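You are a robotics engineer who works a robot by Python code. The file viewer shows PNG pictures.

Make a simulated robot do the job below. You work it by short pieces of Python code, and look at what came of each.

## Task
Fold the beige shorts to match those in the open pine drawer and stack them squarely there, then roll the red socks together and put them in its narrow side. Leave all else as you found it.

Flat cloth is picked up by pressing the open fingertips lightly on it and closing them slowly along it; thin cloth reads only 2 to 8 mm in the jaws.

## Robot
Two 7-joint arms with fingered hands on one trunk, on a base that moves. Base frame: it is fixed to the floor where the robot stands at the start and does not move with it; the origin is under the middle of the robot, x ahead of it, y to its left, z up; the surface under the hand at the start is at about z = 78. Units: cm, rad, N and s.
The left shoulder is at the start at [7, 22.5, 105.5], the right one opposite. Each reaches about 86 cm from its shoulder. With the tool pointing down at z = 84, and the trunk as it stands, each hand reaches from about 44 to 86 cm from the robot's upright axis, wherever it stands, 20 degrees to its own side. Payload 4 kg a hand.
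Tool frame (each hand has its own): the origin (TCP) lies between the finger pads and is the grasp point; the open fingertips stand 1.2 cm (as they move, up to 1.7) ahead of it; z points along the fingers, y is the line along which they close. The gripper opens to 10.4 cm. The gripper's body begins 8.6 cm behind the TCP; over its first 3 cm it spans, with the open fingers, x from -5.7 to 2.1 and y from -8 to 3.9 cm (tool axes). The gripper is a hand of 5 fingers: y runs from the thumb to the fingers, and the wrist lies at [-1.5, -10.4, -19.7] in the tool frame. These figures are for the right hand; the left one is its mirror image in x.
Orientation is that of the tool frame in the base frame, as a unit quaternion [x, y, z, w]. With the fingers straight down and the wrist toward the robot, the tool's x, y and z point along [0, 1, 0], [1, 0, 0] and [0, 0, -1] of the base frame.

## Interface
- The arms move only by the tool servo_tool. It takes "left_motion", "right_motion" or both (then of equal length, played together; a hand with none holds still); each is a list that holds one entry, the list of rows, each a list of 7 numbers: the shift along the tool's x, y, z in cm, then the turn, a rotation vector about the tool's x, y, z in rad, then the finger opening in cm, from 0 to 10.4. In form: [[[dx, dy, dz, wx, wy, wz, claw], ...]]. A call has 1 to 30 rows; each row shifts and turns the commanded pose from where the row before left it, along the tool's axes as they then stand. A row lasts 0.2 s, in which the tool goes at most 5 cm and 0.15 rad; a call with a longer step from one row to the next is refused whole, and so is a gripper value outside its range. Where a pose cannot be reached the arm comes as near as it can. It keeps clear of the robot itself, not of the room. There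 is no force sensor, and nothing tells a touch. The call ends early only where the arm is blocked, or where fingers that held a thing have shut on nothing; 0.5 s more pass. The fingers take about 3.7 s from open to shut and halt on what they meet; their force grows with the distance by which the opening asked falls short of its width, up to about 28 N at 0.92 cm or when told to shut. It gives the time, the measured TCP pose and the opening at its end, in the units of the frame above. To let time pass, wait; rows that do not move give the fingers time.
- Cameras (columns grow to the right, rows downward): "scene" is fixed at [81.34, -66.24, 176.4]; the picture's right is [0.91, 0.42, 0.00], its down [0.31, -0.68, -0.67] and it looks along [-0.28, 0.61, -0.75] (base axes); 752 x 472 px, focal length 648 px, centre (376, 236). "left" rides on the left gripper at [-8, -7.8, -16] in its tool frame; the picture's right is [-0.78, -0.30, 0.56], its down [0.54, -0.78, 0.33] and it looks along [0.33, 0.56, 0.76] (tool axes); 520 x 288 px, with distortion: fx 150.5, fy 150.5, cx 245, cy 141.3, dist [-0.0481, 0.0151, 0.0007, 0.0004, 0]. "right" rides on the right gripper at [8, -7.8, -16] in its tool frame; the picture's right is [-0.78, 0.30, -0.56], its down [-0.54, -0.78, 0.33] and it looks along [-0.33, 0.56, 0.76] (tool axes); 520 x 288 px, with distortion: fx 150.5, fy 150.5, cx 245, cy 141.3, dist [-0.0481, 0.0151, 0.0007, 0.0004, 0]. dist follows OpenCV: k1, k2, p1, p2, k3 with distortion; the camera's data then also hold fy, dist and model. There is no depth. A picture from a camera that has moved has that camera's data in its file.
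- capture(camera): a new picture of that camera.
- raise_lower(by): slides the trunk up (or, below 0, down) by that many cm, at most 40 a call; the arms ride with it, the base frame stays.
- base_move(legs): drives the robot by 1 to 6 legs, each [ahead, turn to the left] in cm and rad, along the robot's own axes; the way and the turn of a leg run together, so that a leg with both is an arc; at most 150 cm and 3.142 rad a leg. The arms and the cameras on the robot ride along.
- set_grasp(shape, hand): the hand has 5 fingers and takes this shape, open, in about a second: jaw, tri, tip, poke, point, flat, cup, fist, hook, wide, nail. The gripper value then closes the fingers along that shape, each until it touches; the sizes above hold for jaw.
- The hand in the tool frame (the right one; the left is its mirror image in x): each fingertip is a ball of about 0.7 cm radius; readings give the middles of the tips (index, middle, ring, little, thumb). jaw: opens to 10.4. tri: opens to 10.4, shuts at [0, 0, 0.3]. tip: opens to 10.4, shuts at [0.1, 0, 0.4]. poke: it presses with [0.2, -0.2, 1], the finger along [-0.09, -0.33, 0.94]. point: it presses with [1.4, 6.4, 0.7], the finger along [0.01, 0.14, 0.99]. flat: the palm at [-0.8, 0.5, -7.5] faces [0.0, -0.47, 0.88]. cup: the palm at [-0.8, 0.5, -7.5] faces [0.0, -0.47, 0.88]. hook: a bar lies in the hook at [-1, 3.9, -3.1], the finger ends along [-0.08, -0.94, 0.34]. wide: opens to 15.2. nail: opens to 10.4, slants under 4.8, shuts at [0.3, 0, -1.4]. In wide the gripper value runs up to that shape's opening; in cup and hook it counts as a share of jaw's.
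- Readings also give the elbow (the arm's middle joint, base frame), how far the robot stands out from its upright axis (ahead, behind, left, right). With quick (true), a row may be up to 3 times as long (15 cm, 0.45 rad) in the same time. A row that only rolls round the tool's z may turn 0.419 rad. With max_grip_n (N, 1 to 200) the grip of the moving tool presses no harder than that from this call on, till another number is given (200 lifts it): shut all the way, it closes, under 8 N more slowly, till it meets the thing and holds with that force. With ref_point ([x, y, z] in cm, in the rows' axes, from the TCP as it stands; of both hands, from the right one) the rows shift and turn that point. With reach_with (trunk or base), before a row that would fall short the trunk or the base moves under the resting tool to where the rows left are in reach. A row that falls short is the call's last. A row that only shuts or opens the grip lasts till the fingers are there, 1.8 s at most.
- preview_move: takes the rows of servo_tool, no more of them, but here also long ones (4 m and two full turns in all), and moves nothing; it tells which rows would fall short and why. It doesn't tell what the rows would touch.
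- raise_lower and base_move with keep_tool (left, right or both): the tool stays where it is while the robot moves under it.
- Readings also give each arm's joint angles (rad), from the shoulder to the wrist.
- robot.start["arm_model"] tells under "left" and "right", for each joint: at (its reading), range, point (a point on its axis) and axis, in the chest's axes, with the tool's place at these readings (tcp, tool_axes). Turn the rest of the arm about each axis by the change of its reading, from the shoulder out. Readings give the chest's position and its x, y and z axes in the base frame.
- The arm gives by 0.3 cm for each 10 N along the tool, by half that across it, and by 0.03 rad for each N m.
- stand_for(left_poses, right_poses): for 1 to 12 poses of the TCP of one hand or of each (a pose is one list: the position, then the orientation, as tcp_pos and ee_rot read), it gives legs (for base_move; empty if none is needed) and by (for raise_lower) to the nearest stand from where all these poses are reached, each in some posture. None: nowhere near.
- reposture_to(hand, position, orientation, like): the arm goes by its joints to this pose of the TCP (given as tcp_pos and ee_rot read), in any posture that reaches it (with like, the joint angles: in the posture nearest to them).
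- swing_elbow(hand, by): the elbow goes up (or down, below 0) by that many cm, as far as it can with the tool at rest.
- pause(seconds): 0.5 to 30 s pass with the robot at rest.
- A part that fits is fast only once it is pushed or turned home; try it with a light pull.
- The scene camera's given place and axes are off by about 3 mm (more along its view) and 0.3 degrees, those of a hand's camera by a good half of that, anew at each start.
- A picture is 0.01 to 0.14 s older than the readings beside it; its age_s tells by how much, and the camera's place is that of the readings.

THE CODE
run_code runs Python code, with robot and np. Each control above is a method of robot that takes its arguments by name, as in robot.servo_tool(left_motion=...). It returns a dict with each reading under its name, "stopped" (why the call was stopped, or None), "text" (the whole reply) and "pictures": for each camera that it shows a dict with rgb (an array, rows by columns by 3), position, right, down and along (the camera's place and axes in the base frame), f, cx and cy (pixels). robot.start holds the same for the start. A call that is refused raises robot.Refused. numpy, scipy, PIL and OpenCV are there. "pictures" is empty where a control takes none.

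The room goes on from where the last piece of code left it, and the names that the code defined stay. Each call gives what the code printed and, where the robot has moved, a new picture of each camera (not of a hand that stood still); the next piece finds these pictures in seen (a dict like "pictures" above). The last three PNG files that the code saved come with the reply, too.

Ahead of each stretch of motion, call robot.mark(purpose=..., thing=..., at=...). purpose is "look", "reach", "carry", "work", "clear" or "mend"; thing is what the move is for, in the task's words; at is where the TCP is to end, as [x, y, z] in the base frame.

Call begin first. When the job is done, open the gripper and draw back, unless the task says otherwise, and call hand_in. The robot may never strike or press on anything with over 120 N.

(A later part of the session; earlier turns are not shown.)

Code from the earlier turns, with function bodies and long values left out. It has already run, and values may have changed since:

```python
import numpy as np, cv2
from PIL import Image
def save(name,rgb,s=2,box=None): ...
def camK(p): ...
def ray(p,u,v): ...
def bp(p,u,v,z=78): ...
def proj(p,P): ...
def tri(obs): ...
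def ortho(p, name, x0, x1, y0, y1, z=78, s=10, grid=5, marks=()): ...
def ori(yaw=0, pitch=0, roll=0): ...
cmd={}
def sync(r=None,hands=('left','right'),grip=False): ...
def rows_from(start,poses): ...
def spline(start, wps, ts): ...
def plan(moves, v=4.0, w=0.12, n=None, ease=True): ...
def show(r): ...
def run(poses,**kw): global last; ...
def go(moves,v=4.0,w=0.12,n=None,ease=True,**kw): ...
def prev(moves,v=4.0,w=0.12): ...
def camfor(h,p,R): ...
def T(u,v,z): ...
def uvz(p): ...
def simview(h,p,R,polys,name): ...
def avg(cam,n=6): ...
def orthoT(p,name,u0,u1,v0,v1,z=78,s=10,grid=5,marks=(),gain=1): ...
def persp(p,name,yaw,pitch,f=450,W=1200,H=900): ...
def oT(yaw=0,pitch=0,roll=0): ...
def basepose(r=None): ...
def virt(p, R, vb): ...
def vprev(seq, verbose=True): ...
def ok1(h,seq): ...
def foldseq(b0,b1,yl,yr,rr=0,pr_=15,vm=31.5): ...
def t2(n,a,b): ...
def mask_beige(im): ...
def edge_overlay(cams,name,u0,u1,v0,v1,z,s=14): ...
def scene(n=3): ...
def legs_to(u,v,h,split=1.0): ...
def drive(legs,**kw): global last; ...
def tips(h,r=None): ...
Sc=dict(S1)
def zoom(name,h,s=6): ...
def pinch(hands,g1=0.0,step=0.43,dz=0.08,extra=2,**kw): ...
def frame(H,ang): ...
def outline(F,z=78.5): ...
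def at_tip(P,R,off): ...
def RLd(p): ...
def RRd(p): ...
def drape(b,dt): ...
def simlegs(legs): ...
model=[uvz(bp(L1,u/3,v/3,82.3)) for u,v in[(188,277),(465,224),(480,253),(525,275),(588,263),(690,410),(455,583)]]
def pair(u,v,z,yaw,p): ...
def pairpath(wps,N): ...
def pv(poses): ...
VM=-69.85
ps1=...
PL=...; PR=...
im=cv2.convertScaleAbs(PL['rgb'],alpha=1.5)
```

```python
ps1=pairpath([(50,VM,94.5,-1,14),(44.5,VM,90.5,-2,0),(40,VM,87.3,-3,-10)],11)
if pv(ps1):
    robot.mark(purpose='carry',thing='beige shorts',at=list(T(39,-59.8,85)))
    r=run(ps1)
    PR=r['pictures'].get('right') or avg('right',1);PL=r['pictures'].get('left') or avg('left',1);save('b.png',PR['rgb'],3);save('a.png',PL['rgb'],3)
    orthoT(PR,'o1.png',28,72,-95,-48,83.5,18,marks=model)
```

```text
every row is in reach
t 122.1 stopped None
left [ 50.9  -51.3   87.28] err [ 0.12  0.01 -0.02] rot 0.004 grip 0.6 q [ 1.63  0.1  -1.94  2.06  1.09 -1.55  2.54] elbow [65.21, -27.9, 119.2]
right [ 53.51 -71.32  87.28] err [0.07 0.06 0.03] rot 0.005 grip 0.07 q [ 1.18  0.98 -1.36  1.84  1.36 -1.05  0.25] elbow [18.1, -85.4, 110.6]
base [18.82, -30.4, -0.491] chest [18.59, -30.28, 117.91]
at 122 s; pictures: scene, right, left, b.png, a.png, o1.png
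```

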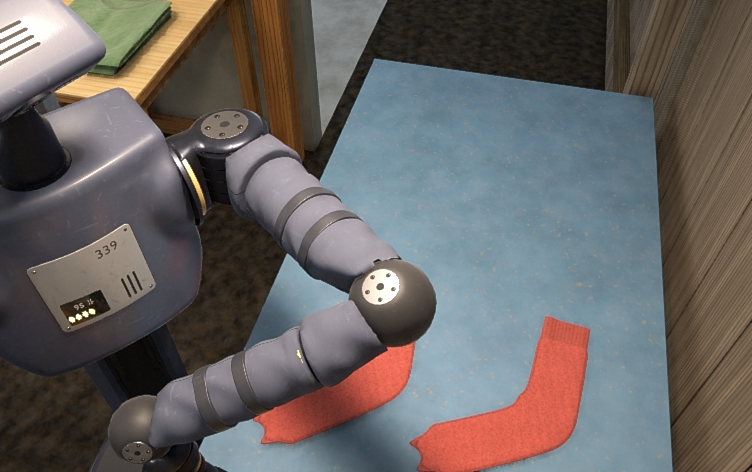

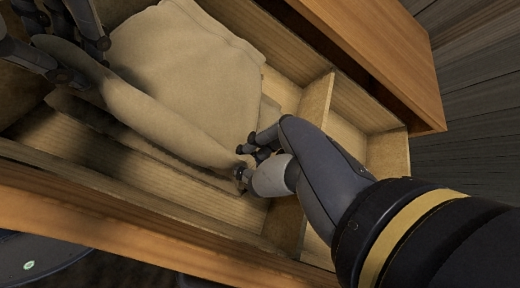

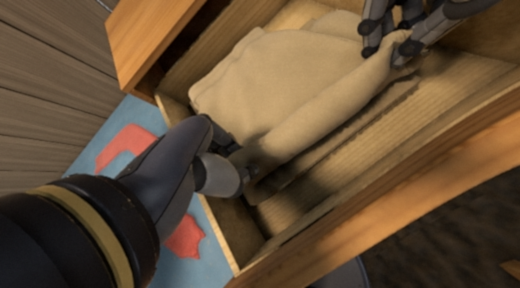

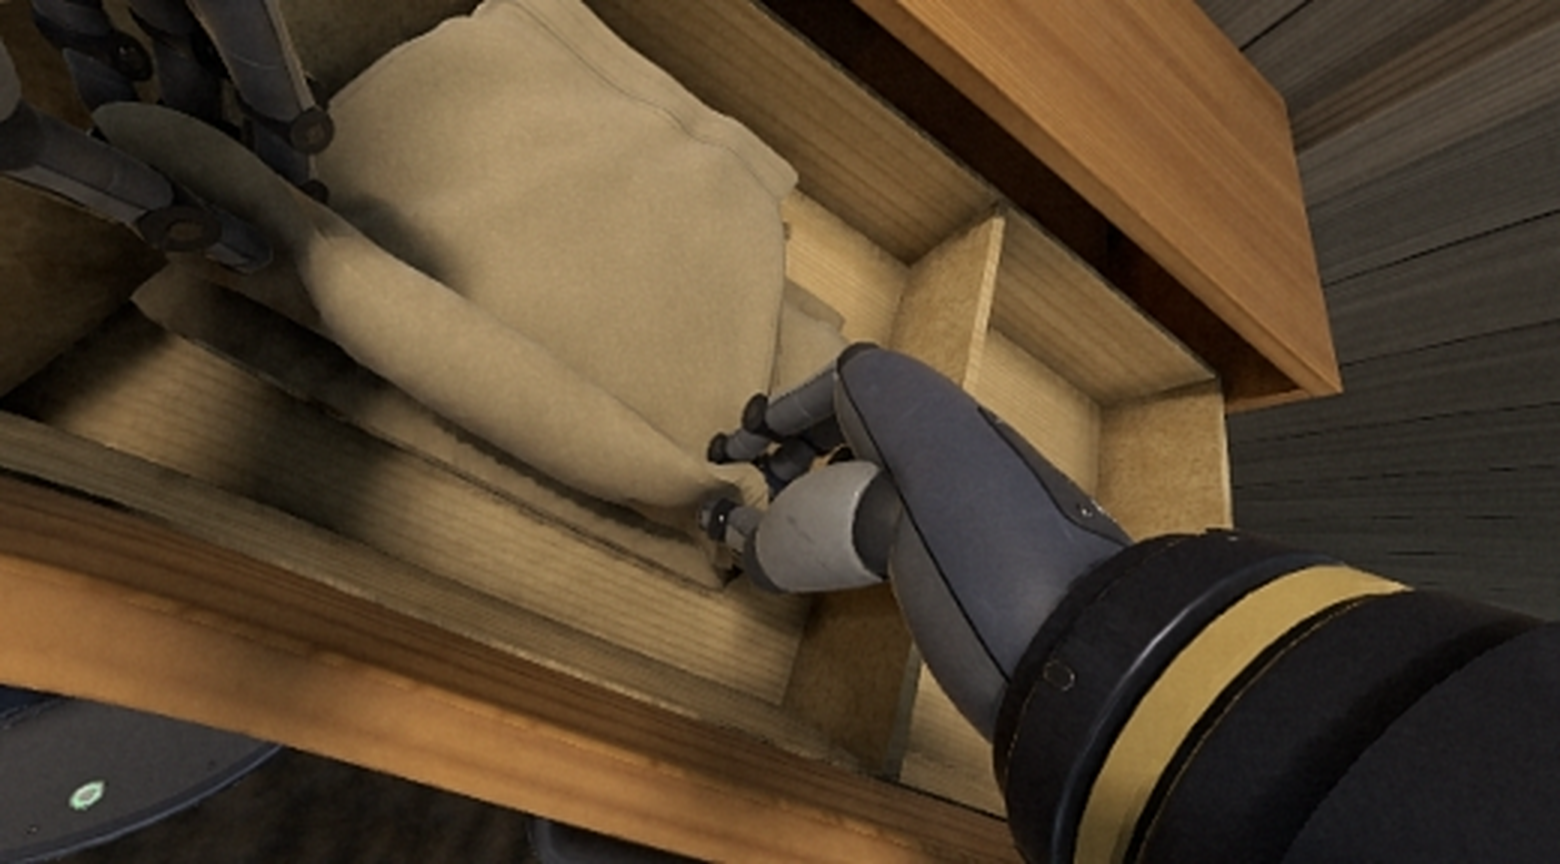

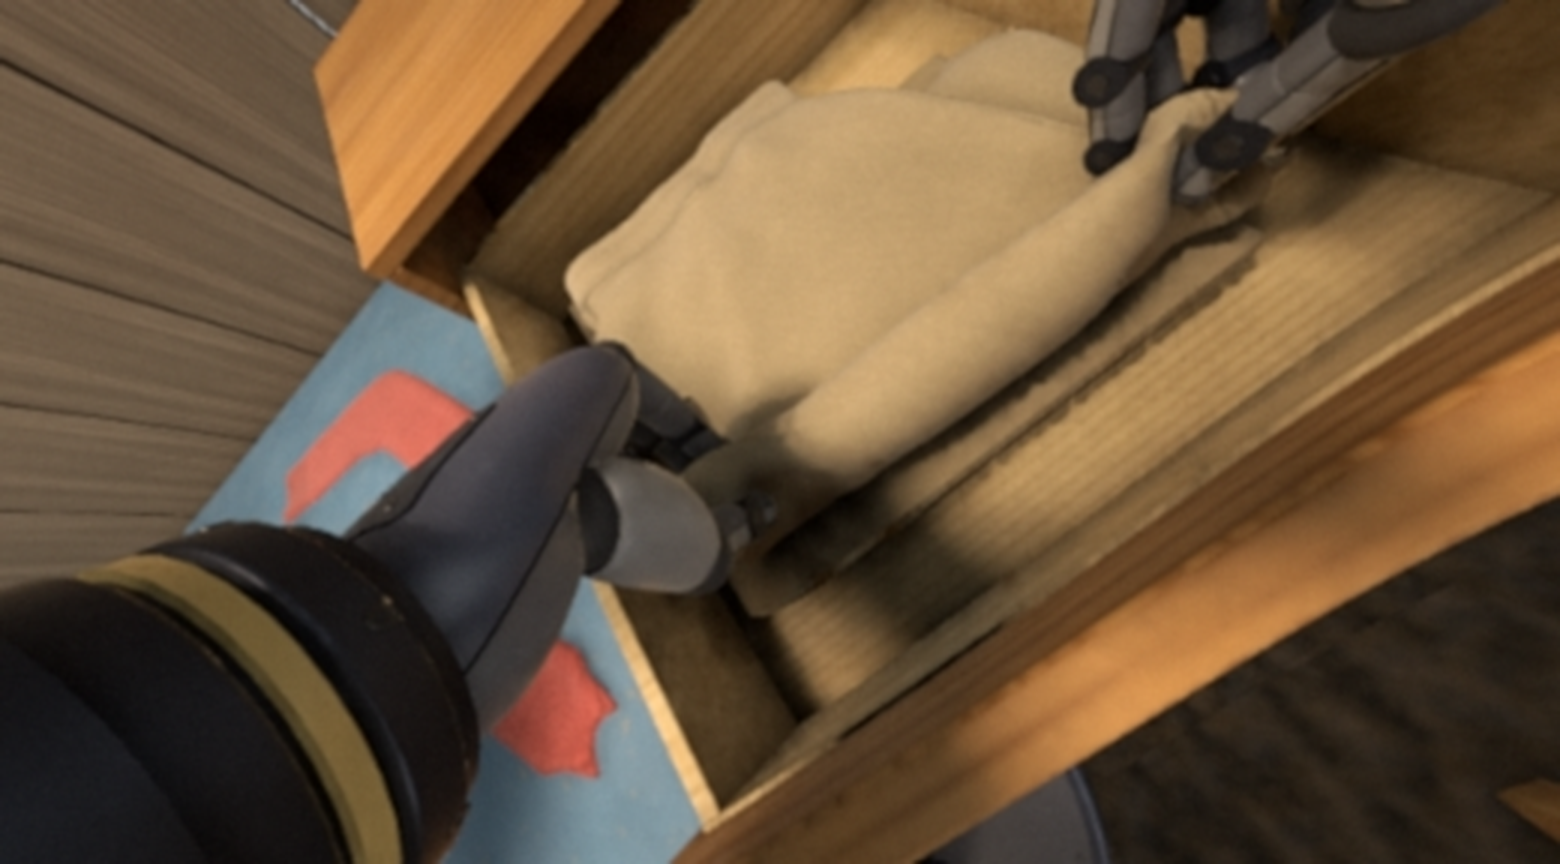

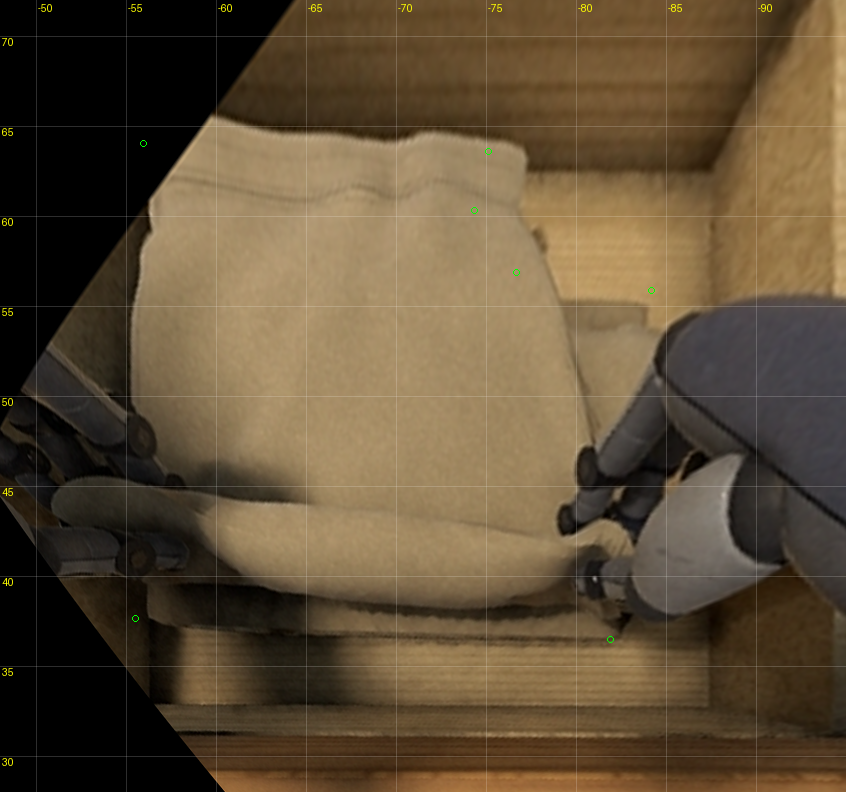

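```python
X,e=tri([(PR,797/3,183/3),(PL,778/3,82/3)]);print('waist corner',uvz(X),e)
ps1=pairpath([(40,VM,87.3,-3,-10),(39.4,VM,85.7,-3,-14)],4)
ps2=pairpath([(39.4,VM,85.7,-3,-14),(37.4,VM,86.5,-3,-25)],9)
for h in ps1: ps1[h]+=[(p,R,min(3.5,0.5*(i+1))) for i,(p,R,g) in enumerate(ps2[h])]
if pv(ps1):
    robot.mark(purpose='clear',thing='beige shorts',at=list(ps1['left'][-1][0]))
    r=run(ps1)
    print(tips('left'));print(tips('right'))
    PR=r['pictures'].get('right') or avg('right',1);PL=r['pictures'].get('left') or avg('left',1);save('b.png',PR['rgb'],3);save('a.png',PL['rgb'],3)
    orthoT(PR,'o1.png',28,72,-95,-48,84,18,marks=model)
```

```text
waist corner [ 63.58 -77.49  83.03] [0.04, 0.04]
every row is in reach
t 125.1 stopped None
left [ 48.29 -51.71  86.53] err [0.06 0.07 0.03] rot 0.003 grip 3.53 q [ 1.55  0.19 -1.86  2.01  1.21 -1.4   2.38] elbow [66.3, -25.2, 116.8]
right [ 50.92 -71.74  86.42] err [ 0.03  0.12 -0.03] rot 0.007 grip 3.67 q [ 1.23  0.89 -1.4   1.74  1.44 -1.3   0.21] elbow [21.2, -84.9, 110.8]
base [18.82, -30.4, -0.491] chest [18.56, -30.27, 117.92]
[[ 39.79 -60.86  85.19]
 [ 40.15 -59.06  85.16]
 [ 40.73 -57.47  85.21]
 [ 41.7  -56.17  86.11]
 [ 35.6  -59.11  87.3 ]]
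[[ 39.03 -79.13  85.04]
 [ 38.93 -80.86  84.79]
 [ 39.   -82.53  84.96]
 [ 39.57 -84.28  85.67]
 [ 34.41 -79.84  87.36]]
at 125 s; pictures: scene, right, left, b.png, a.png, o1.png
```

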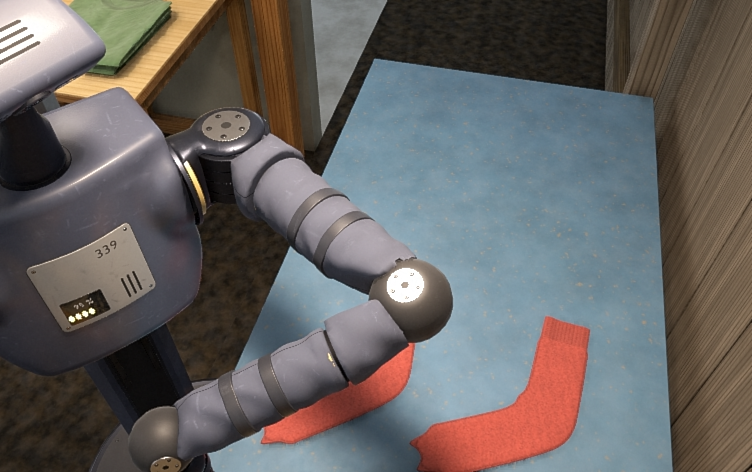

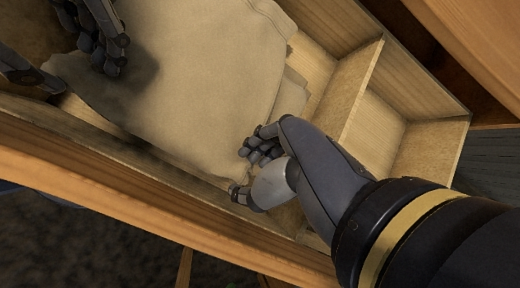

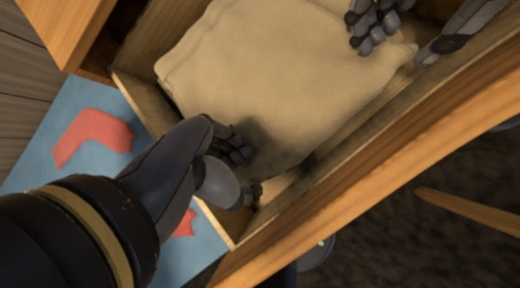

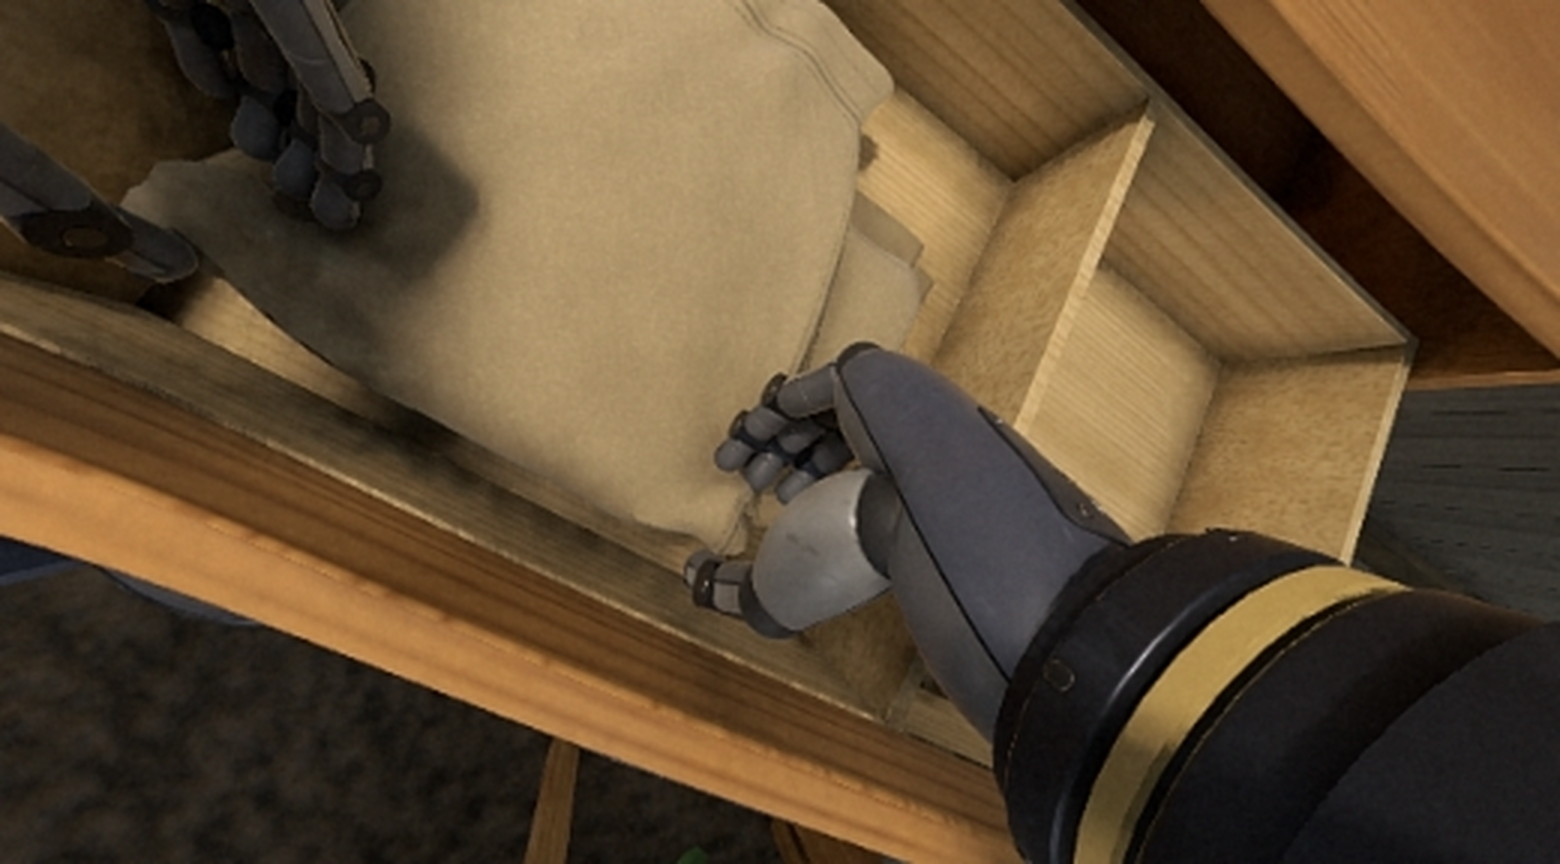

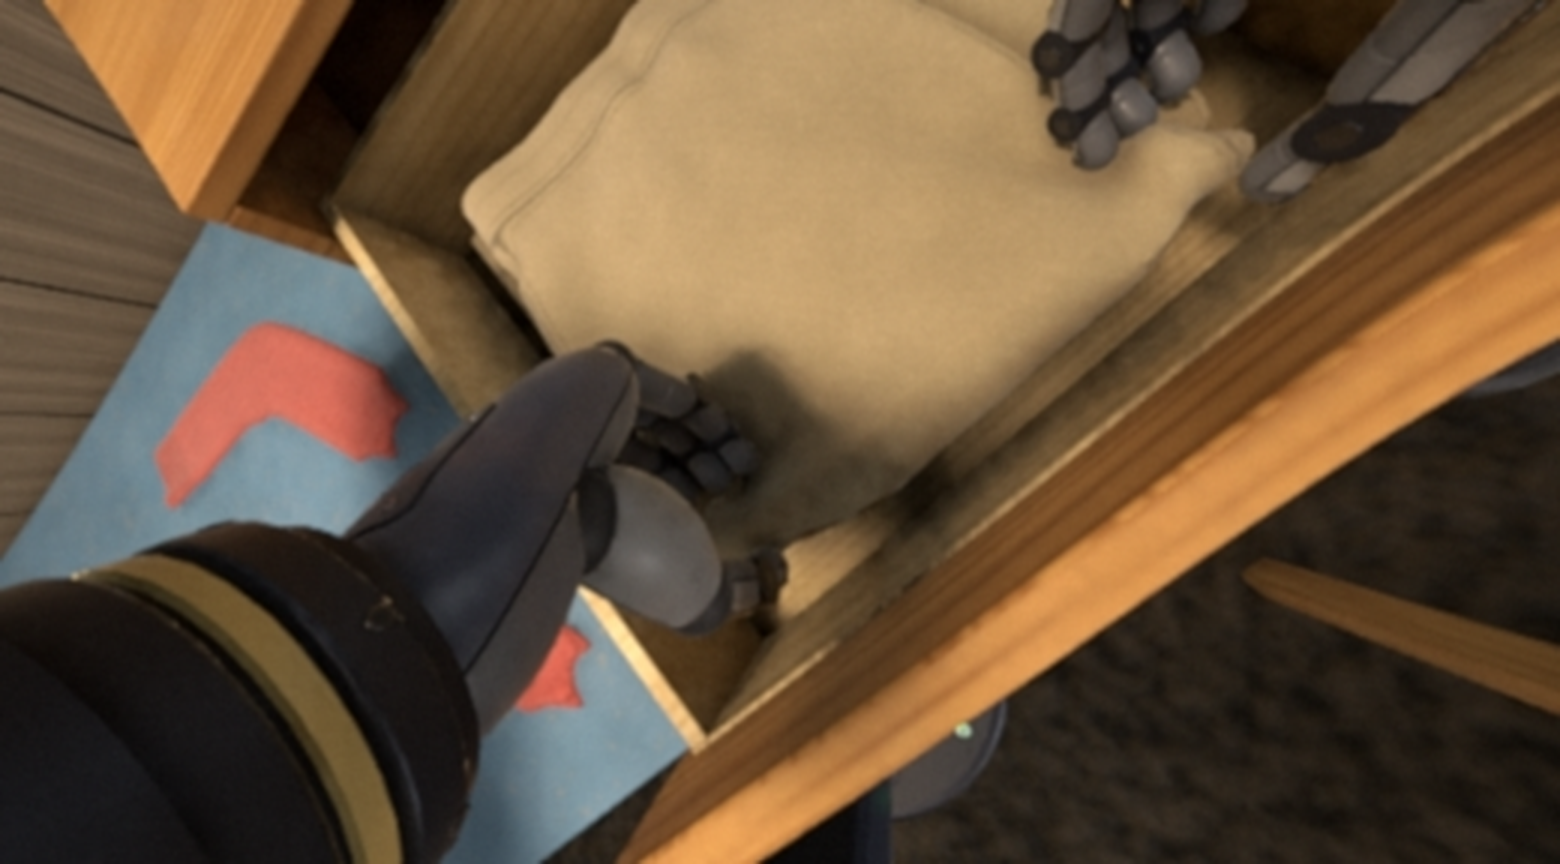

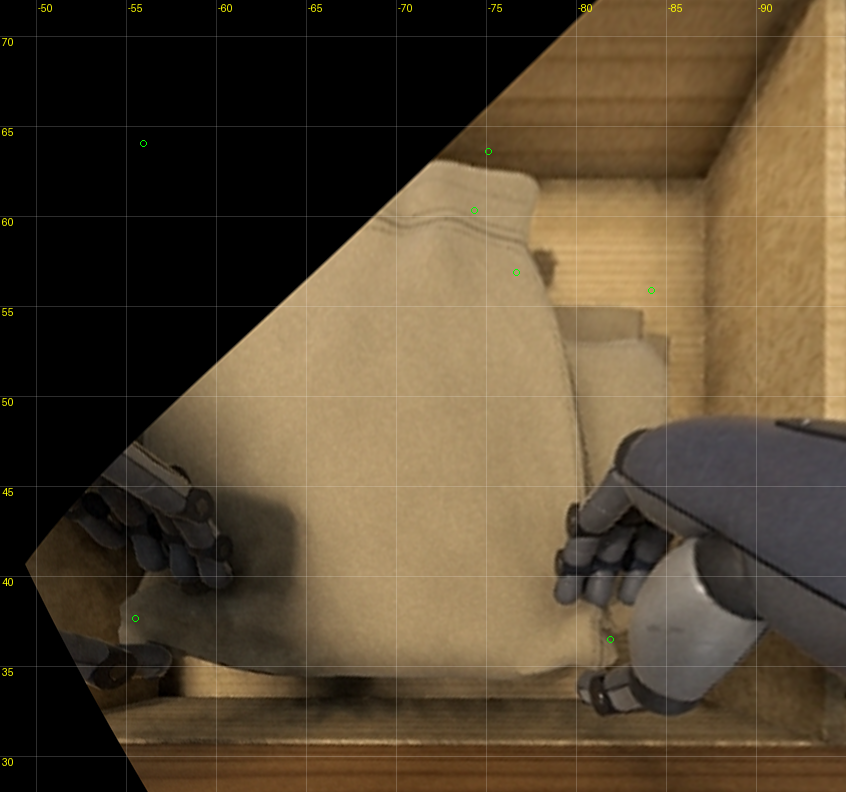

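```python
ps1=pairpath([(37.4,VM,86.5,-3,-25),(38.6,VM,91,-3,-20),(45,VM+1,101,-3,-12)],9)
for h in ps1: ps1[h]=[(p,R,3.5+0.35*max(0,i-2)) for i,(p,R,g) in enumerate(ps1[h])]
if pv(ps1):
    robot.mark(purpose='clear',thing='beige shorts',at=list(ps1['left'][-1][0]))
    r=run(ps1)
    D1R=avg('right',4);D1L=avg('left',4);save('b.png',D1R['rgb'],3);save('a.png',D1L['rgb'],3)
    a=orthoT(D1R,'o1.png',28,72,-95,-48,83.7,16,marks=model,gain=1.4);b=orthoT(D1L,'o2.png',28,72,-95,-48,83.7,16,marks=model,gain=1.4)
    Image.fromarray(np.hstack([np.array(Image.open('o1.png')),np.array(Image.open('o2.png'))])).save('o3.png')
    save('a.png',D1L['rgb'],3);save('b.png',D1R['rgb'],3)
```

```text
every row is in reach
t 130.4 stopped None
left [ 55.62 -49.3  101.  ] err [0.11 0.11 0.  ] rot 0.005 grip 5.42 q [ 1.86  0.34 -1.7   2.1   1.4  -1.61  2.25] elbow [66.5, -20.2, 126.7]
right [ 58.24 -69.41 100.94] err [ 0.06  0.07 -0.01] rot 0.002 grip 5.45 q [ 1.44  0.8  -1.26  1.72  1.53 -1.37  0.3 ] elbow [24.8, -84.6, 115.3]
base [18.82, -30.4, -0.491] chest [18.57, -30.25, 117.91]
at 130 s; pictures: scene, right, left, o3.png, a.png, b.png
```

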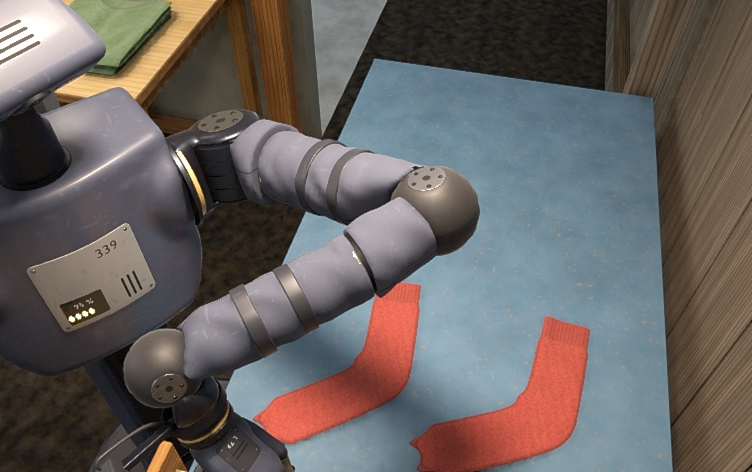

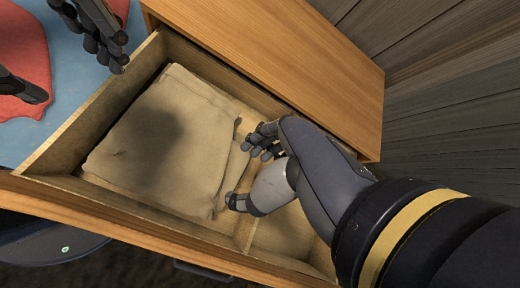

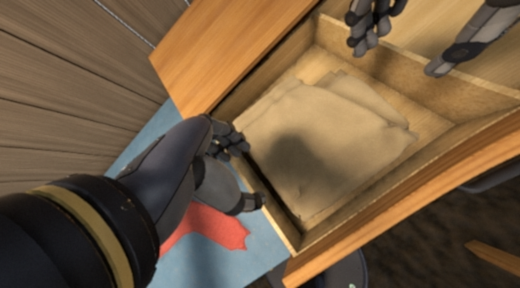

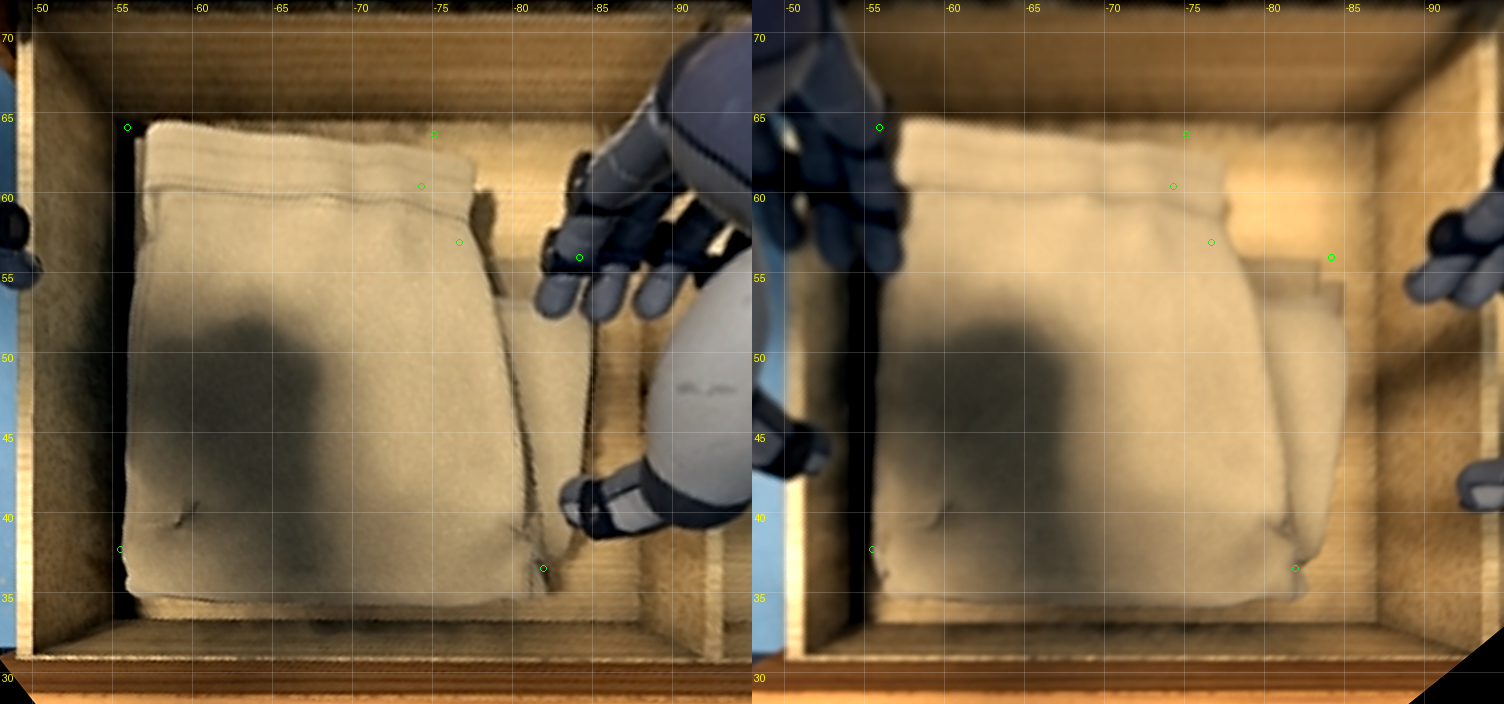

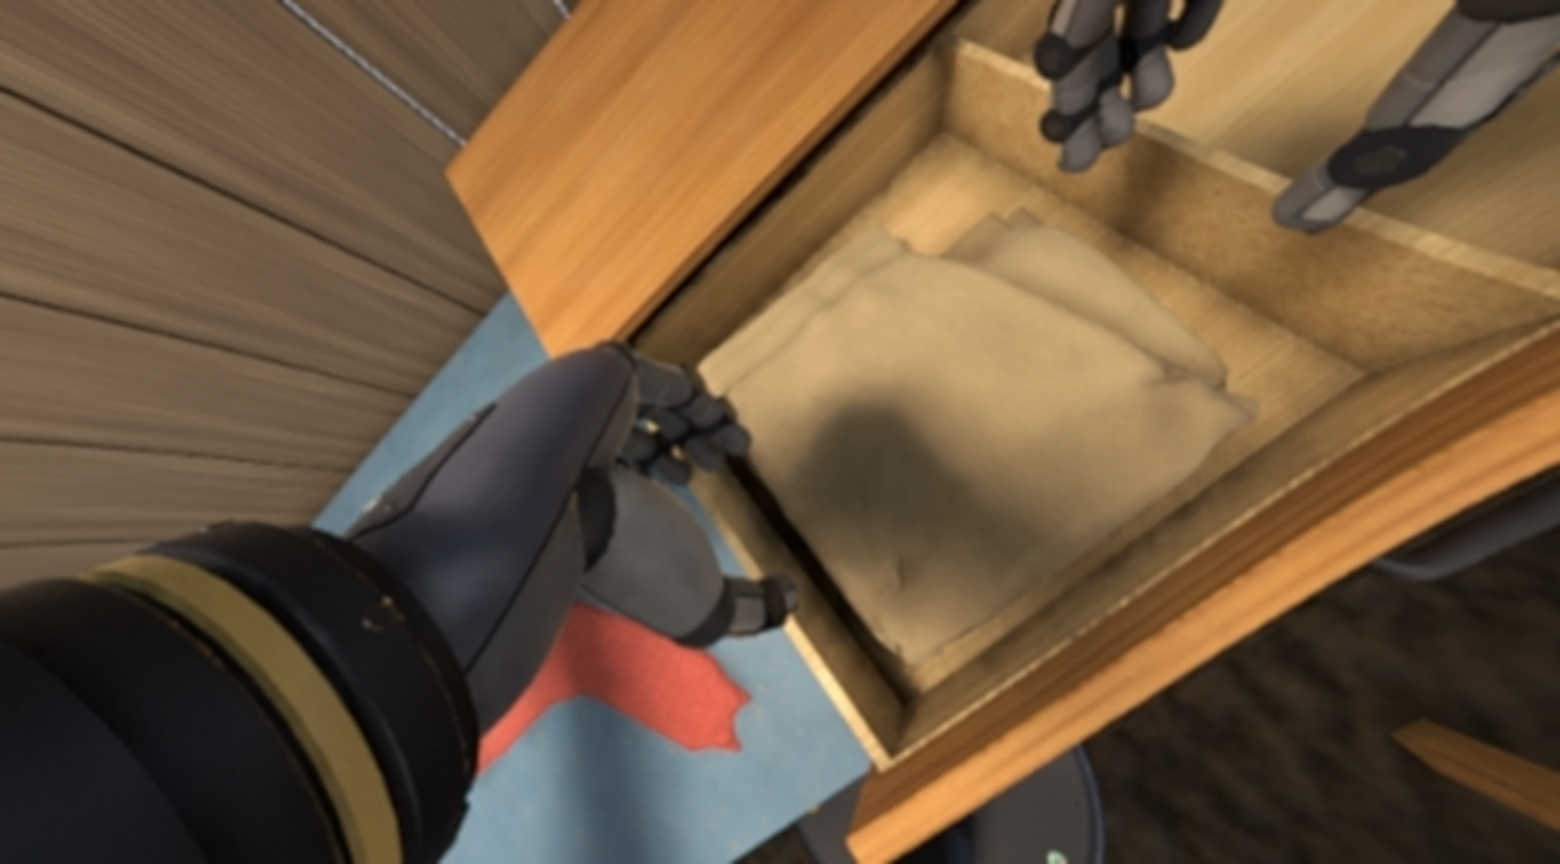

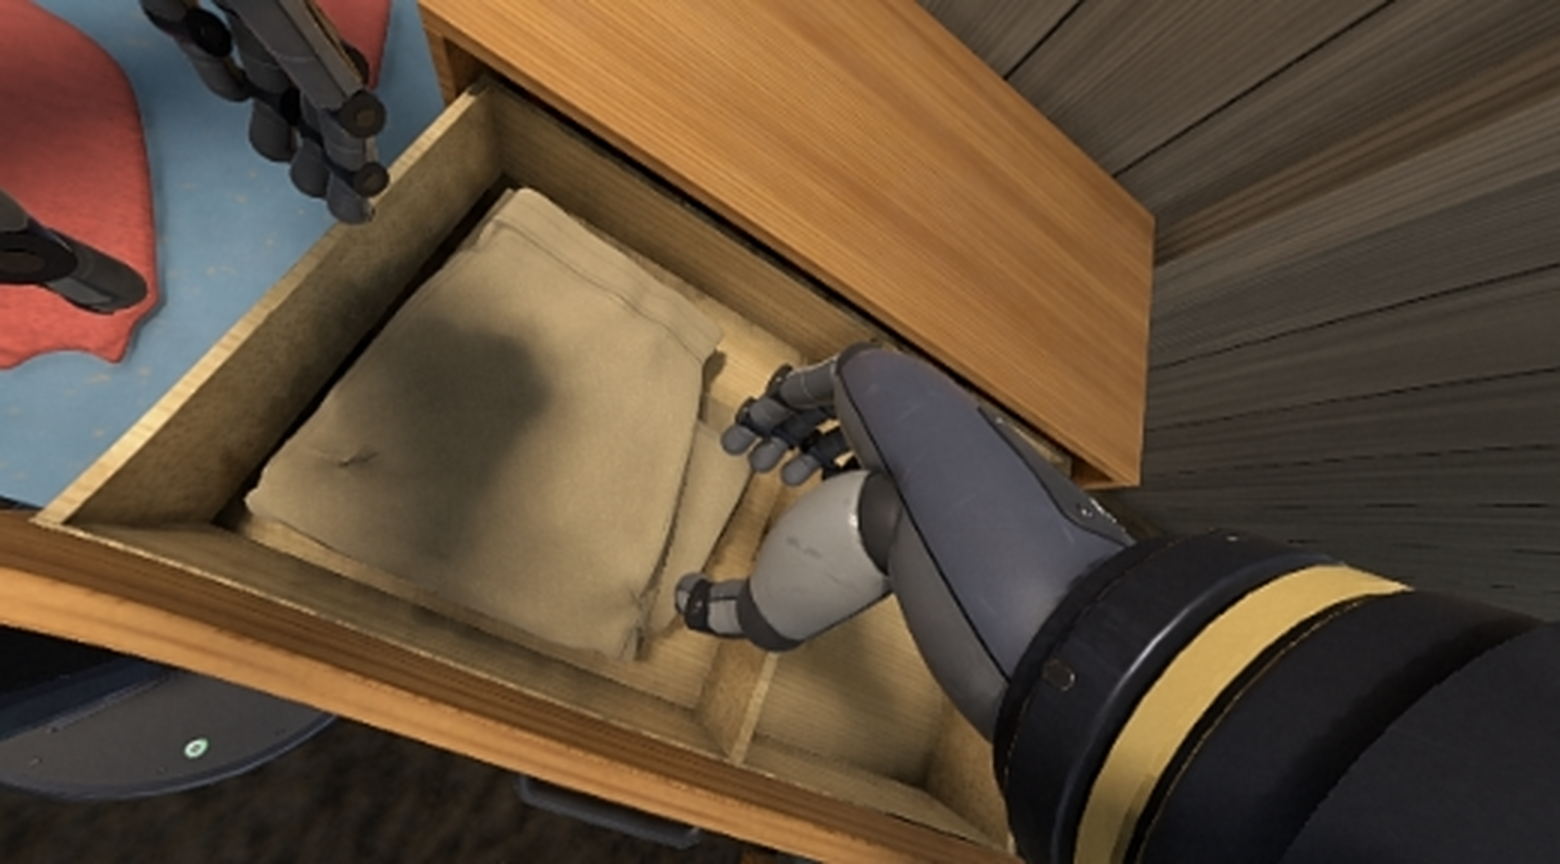

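```python
for n,a,b in[('crease',(350,460),(897,580)),('front right',(640,660),(1256,410)),('waist right',(720,333),(882,228))]:
    X,e=tri([(D1R,a[0]/3,a[1]/3),(D1L,b[0]/3,b[1]/3)]);print(n,uvz(X),e)
def redmask(im):
    im=im.astype(int);return ((im[...,0]-im[...,1])>0.33*im[...,0])&(im[...,0]>60)&((im[...,1]-im[...,2])<0.16*im[...,0])
def redcont(p,z=78.4,u0=28,u1=100,v0=-52,v1=10,s=10):
    im=orthoT(p,None,u0,u1,v0,v1,z,s,0);m=redmask(cv2.GaussianBlur(im,(0,0),1.2)).astype(np.uint8)
    cs,_=cv2.findContours(m,cv2.RETR_EXTERNAL,cv2.CHAIN_APPROX_NONE)
    return [np.c_[u1-(c[:,0,1]+.5)/s,v1-(c[:,0,0]+.5)/s] for c in cs if len(c)>80]
cs=sorted(redcont(Sc),key=lambda c:c[:,0].mean());near,far=cs[0],cs[-1]
from scipy.spatial import cKDTree
tree=cKDTree(near);th=np.radians(11);tt=None
Rm=lambda a:np.array([[np.cos(a),-np.sin(a)],[np.sin(a),np.cos(a)]])
tt=near.mean(0)-Rm(th)@far.mean(0)
for i in range(60):
    q=far@Rm(th).T+tt;d,j=tree.query(q);k=d<np.percentile(d,90);a=far[k]-far[k].mean(0);b=near[j[k]]-near[j[k]].mean(0)
    th=np.arctan2((a[:,0]*b[:,1]-a[:,1]*b[:,0]).sum(),(a*b).sum());tt=near[j[k]].mean(0)-Rm(th)@far[k].mean(0)
print(np.degrees(th),tt,d.mean())
f2n=lambda p:Rm(th)@np.array(p)+tt
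orthoT(Sc,'o1.png',28,95,-52,5,78.4,16,marks=list((far@Rm(th).T+tt)[::25])+[(84.1,-12),(67.5,-35.3),f2n((84.1,-12)),f2n((67.5,-35.3))])
print(f2n((84.1,-12)),f2n((67.5,-35.3)))
```

```text
crease [ 39.49 -59.3   83.44] [0.04, 0.04]
front right [ 34.49 -83.28  81.82] [0.15, 0.15]
waist right [ 61.42 -77.54  83.76] [0.14, 0.14]
11.174211608322668 [-31.32 -14.82] 0.07096456154977213
[ 53.51 -10.3 ] [ 41.74 -36.37]
at 130 s; pictures: o1.png
```

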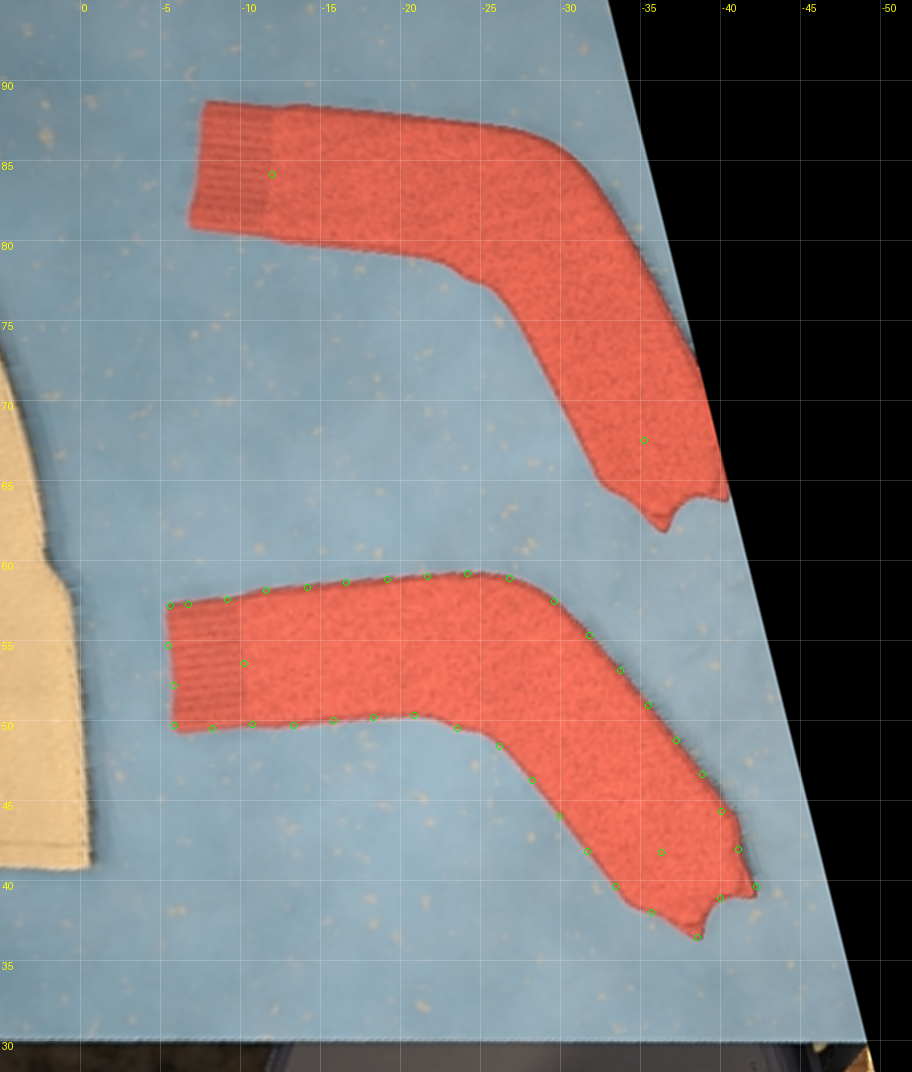

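```python
YL,YR=-5,28.5;TH=np.degrees(th)
cL=np.array([84.15,-12.3]);dR=np.array([np.cos(np.radians(YR)),np.sin(np.radians(YR))]);cR=np.array([68.6,-34.5])
def sockseq(b):
    cR2=cR+3.2*dR
    seq=[(b,{'left':(T(55,-25,100),oT(10)),'right':(T(60,-45,100),oT(25))}),
     (b,{'left':(T(*cL,83),oT(YL,1.5)),'right':(T(*cR,83),oT(YR,1.5))}),
     (b,{'left':(T(*cL,79.3),oT(YL,1.5)),'right':(T(*cR2,79.3),oT(YR,1.5))}),
     (b,{'left':(T(*f2n(cL),87),oT(YL+TH,1.5)),'right':(T(*f2n(cR2),87),oT(YR+TH,1.5))}),
     (b,{'left':(T(*f2n(cL),80),oT(YL+TH,1.5)),'right':(T(*f2n(cR2),80),oT(YR+TH,1.5))})]
    park=(T(48,-62,104),oT(0))
    for p,R in[((53,-6,84),oT(-45,10)),((53.3,-7,80),oT(-85,40)),((53.5,-12,86),oT(-85,0)),((54,-17,83),oT(-85,-50)),((54,-17,81),oT(-85,40)),((54,-28,84),oT(-95,-50)),((53,-25,82),oT(-120,35)),((45,-34,85),oT(-135,-50))]:
        seq.append((b,{'left':(T(*p),R),'right':park}))
    return seq
h0=basepose()[2]
for a,hd in[(-4.5,0),(-6,0),(-6,-8),(-8,-5)]:
    b=simlegs([[a,np.radians(hd-h0)]])[0];print(b);vprev(sockseq(tuple(b)))
```

```text
[  8.77 -31.87   0.  ]
right hand would fall short: row 6, 7, 8 (row 6: joint 4 at its end (1 is at the shoulder); short by 22.3 cm and 0.419 rad; another posture of the arm reaches the last pose; with reach_with the robot looks for a place from which the rows are in reach)
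[  7.38 -31.38   0.  ]
right hand would fall short: row 6 (row 6: joint 4 at its end (1 is at the shoulder); short by 16.4 cm and 0.314 rad; another posture of the arm reaches the last pose; with reach_with the robot looks for a place from which the rows are in reach)
[  7.49 -30.98  -8.  ]
every row is in reach
[  5.62 -30.4   -5.  ]
every row is in reach
at 130 s; pictures: scene
```

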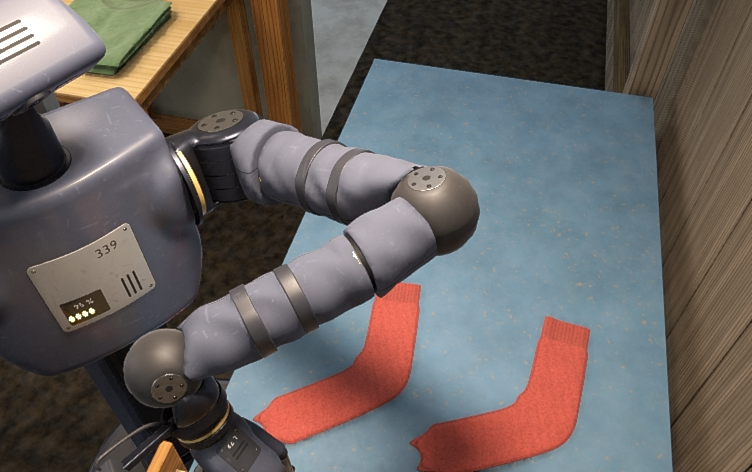

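```python
robot.mark(purpose='reach',thing='red socks',at=list(T(*cL,83)))
r=drive([[-6,float(np.radians(-8-h0))]])
print(uvz(cmd['left'][0]),uvz(cmd['right'][0]))
GL,GR=5.6,6.5
RLs=oT(YL,1.5);RRs=oT(YR,1.5)
l=uvz(cmd['left'][0]);r_=uvz(cmd['right'][0])
mv={'left':[(T(68,-21,95),oT(5,0),GL),(T(*cL,82.5),RLs,GL)],'right':[(T(62,-39,97),oT(28,0),GR),(T(*cR,82.5),RRs,GR)]}
r=prev(mv)
poses,_=plan(mv);print(np.array([uvz(p[0]) for p in poses['right']]))
```

```text
t 132.5 stopped None
left [ 54.37 -26.56 100.98] err [0. 0. 0.] rot 0.000 grip 5.42 q [ 1.86  0.33 -1.7   2.09  1.4  -1.62  2.26] elbow [49.0, 4.0, 126.8]
right [ 66.85 -42.48 100.92] err [0. 0. 0.] rot 0.000 grip 5.45 q [ 1.44  0.81 -1.26  1.72  1.53 -1.37  0.3 ] elbow [45.8, -72.5, 115.3]
base [12.85, -29.21, 0.044] chest [12.8, -29.0, 117.9]
stand [  7.28 -31.07  -8.03]
[ 48.59 -36.07 100.98] [ 57.94 -54.   100.92]
14 every row is in reach
left fingertips at the last pose, as now bent (base frame): [[88.5, 3.1, 82.2], [88.3, 4.8, 82.2], [88.1, 6.5, 82.6], [88.2, 8.0, 83.8], [81.4, 3.0, 82.1]]
right fingertips at the last pose, as now bent (base frame): [[76.1, -18.6, 82.2], [77.1, -20.0, 82.2], [78.2, -21.3, 82.6], [79.3, -22.2, 83.8], [70.9, -23.6, 82.1]]
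[[ 58.2  -52.68 100.9 ]
 [ 58.7  -50.27 100.73]
 [ 59.31 -47.62 100.35]
 [ 59.94 -45.19  99.8 ]
 [ 60.56 -43.01  99.1 ]
 [ 61.18 -41.12  98.29]
 [ 61.77 -39.55  97.39]
 [ 62.38 -38.28  96.31]
 [ 63.23 -37.15  94.64]
 [ 64.29 -36.18  92.41]
 [ 65.51 -35.4   89.74]
 [ 66.83 -34.84  86.73]
 [ 67.99 -34.56  83.99]
 [ 68.6  -34.5   82.5 ]]
at 132 s; pictures: scene, right, left
```

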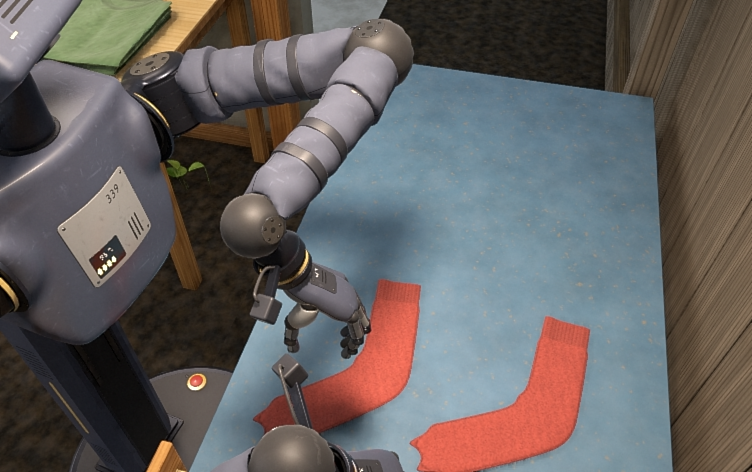

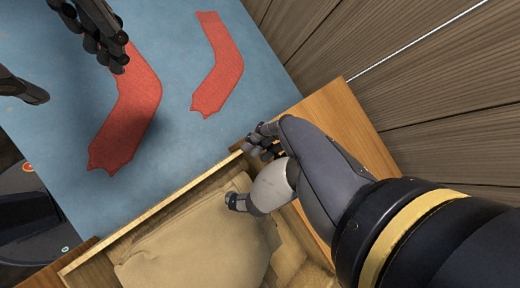

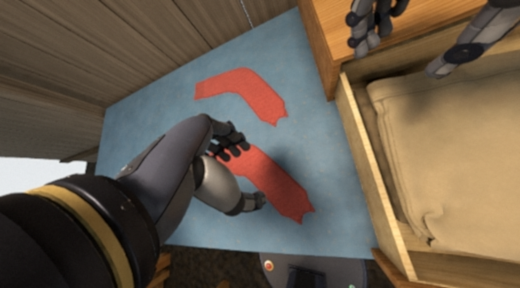

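```python
r=go(mv)
PR=avg('right',2);PL=avg('left',2)
a=orthoT(PL,'o1.png',58,95,-45,-2,78.4,18,marks=list(tips('left'))+list(tips('right')));a=orthoT(PR,'o2.png',58,95,-45,-2,78.4,18,marks=list(tips('left'))+list(tips('right')))
Image.fromarray(np.hstack([np.array(Image.open('o1.png')),np.array(Image.open('o2.png'))])).save('o3.png')
save('b.png',PR['rgb'],3);save('a.png',PL['rgb'],3)
```

```text
t 136.2 stopped None
left [84.92  3.41 82.47] err [-0.06  0.09 -0.03] rot 0.005 grip 5.42 q [ 1.45  0.58 -1.92  0.99  1.22 -0.6   0.78] elbow [46.3, 11.7, 113.9]
right [ 73.71 -21.3   82.45] err [-0.05  0.06 -0.05] rot 0.005 grip 6.36 q [ 1.18  0.26 -1.47  1.33  0.85 -0.88  0.58] elbow [51.0, -56.2, 105.6]
base [12.85, -29.21, 0.044] chest [12.78, -28.91, 117.98]
at 136 s; pictures: scene, right, left, o3.png, b.png, a.png
```

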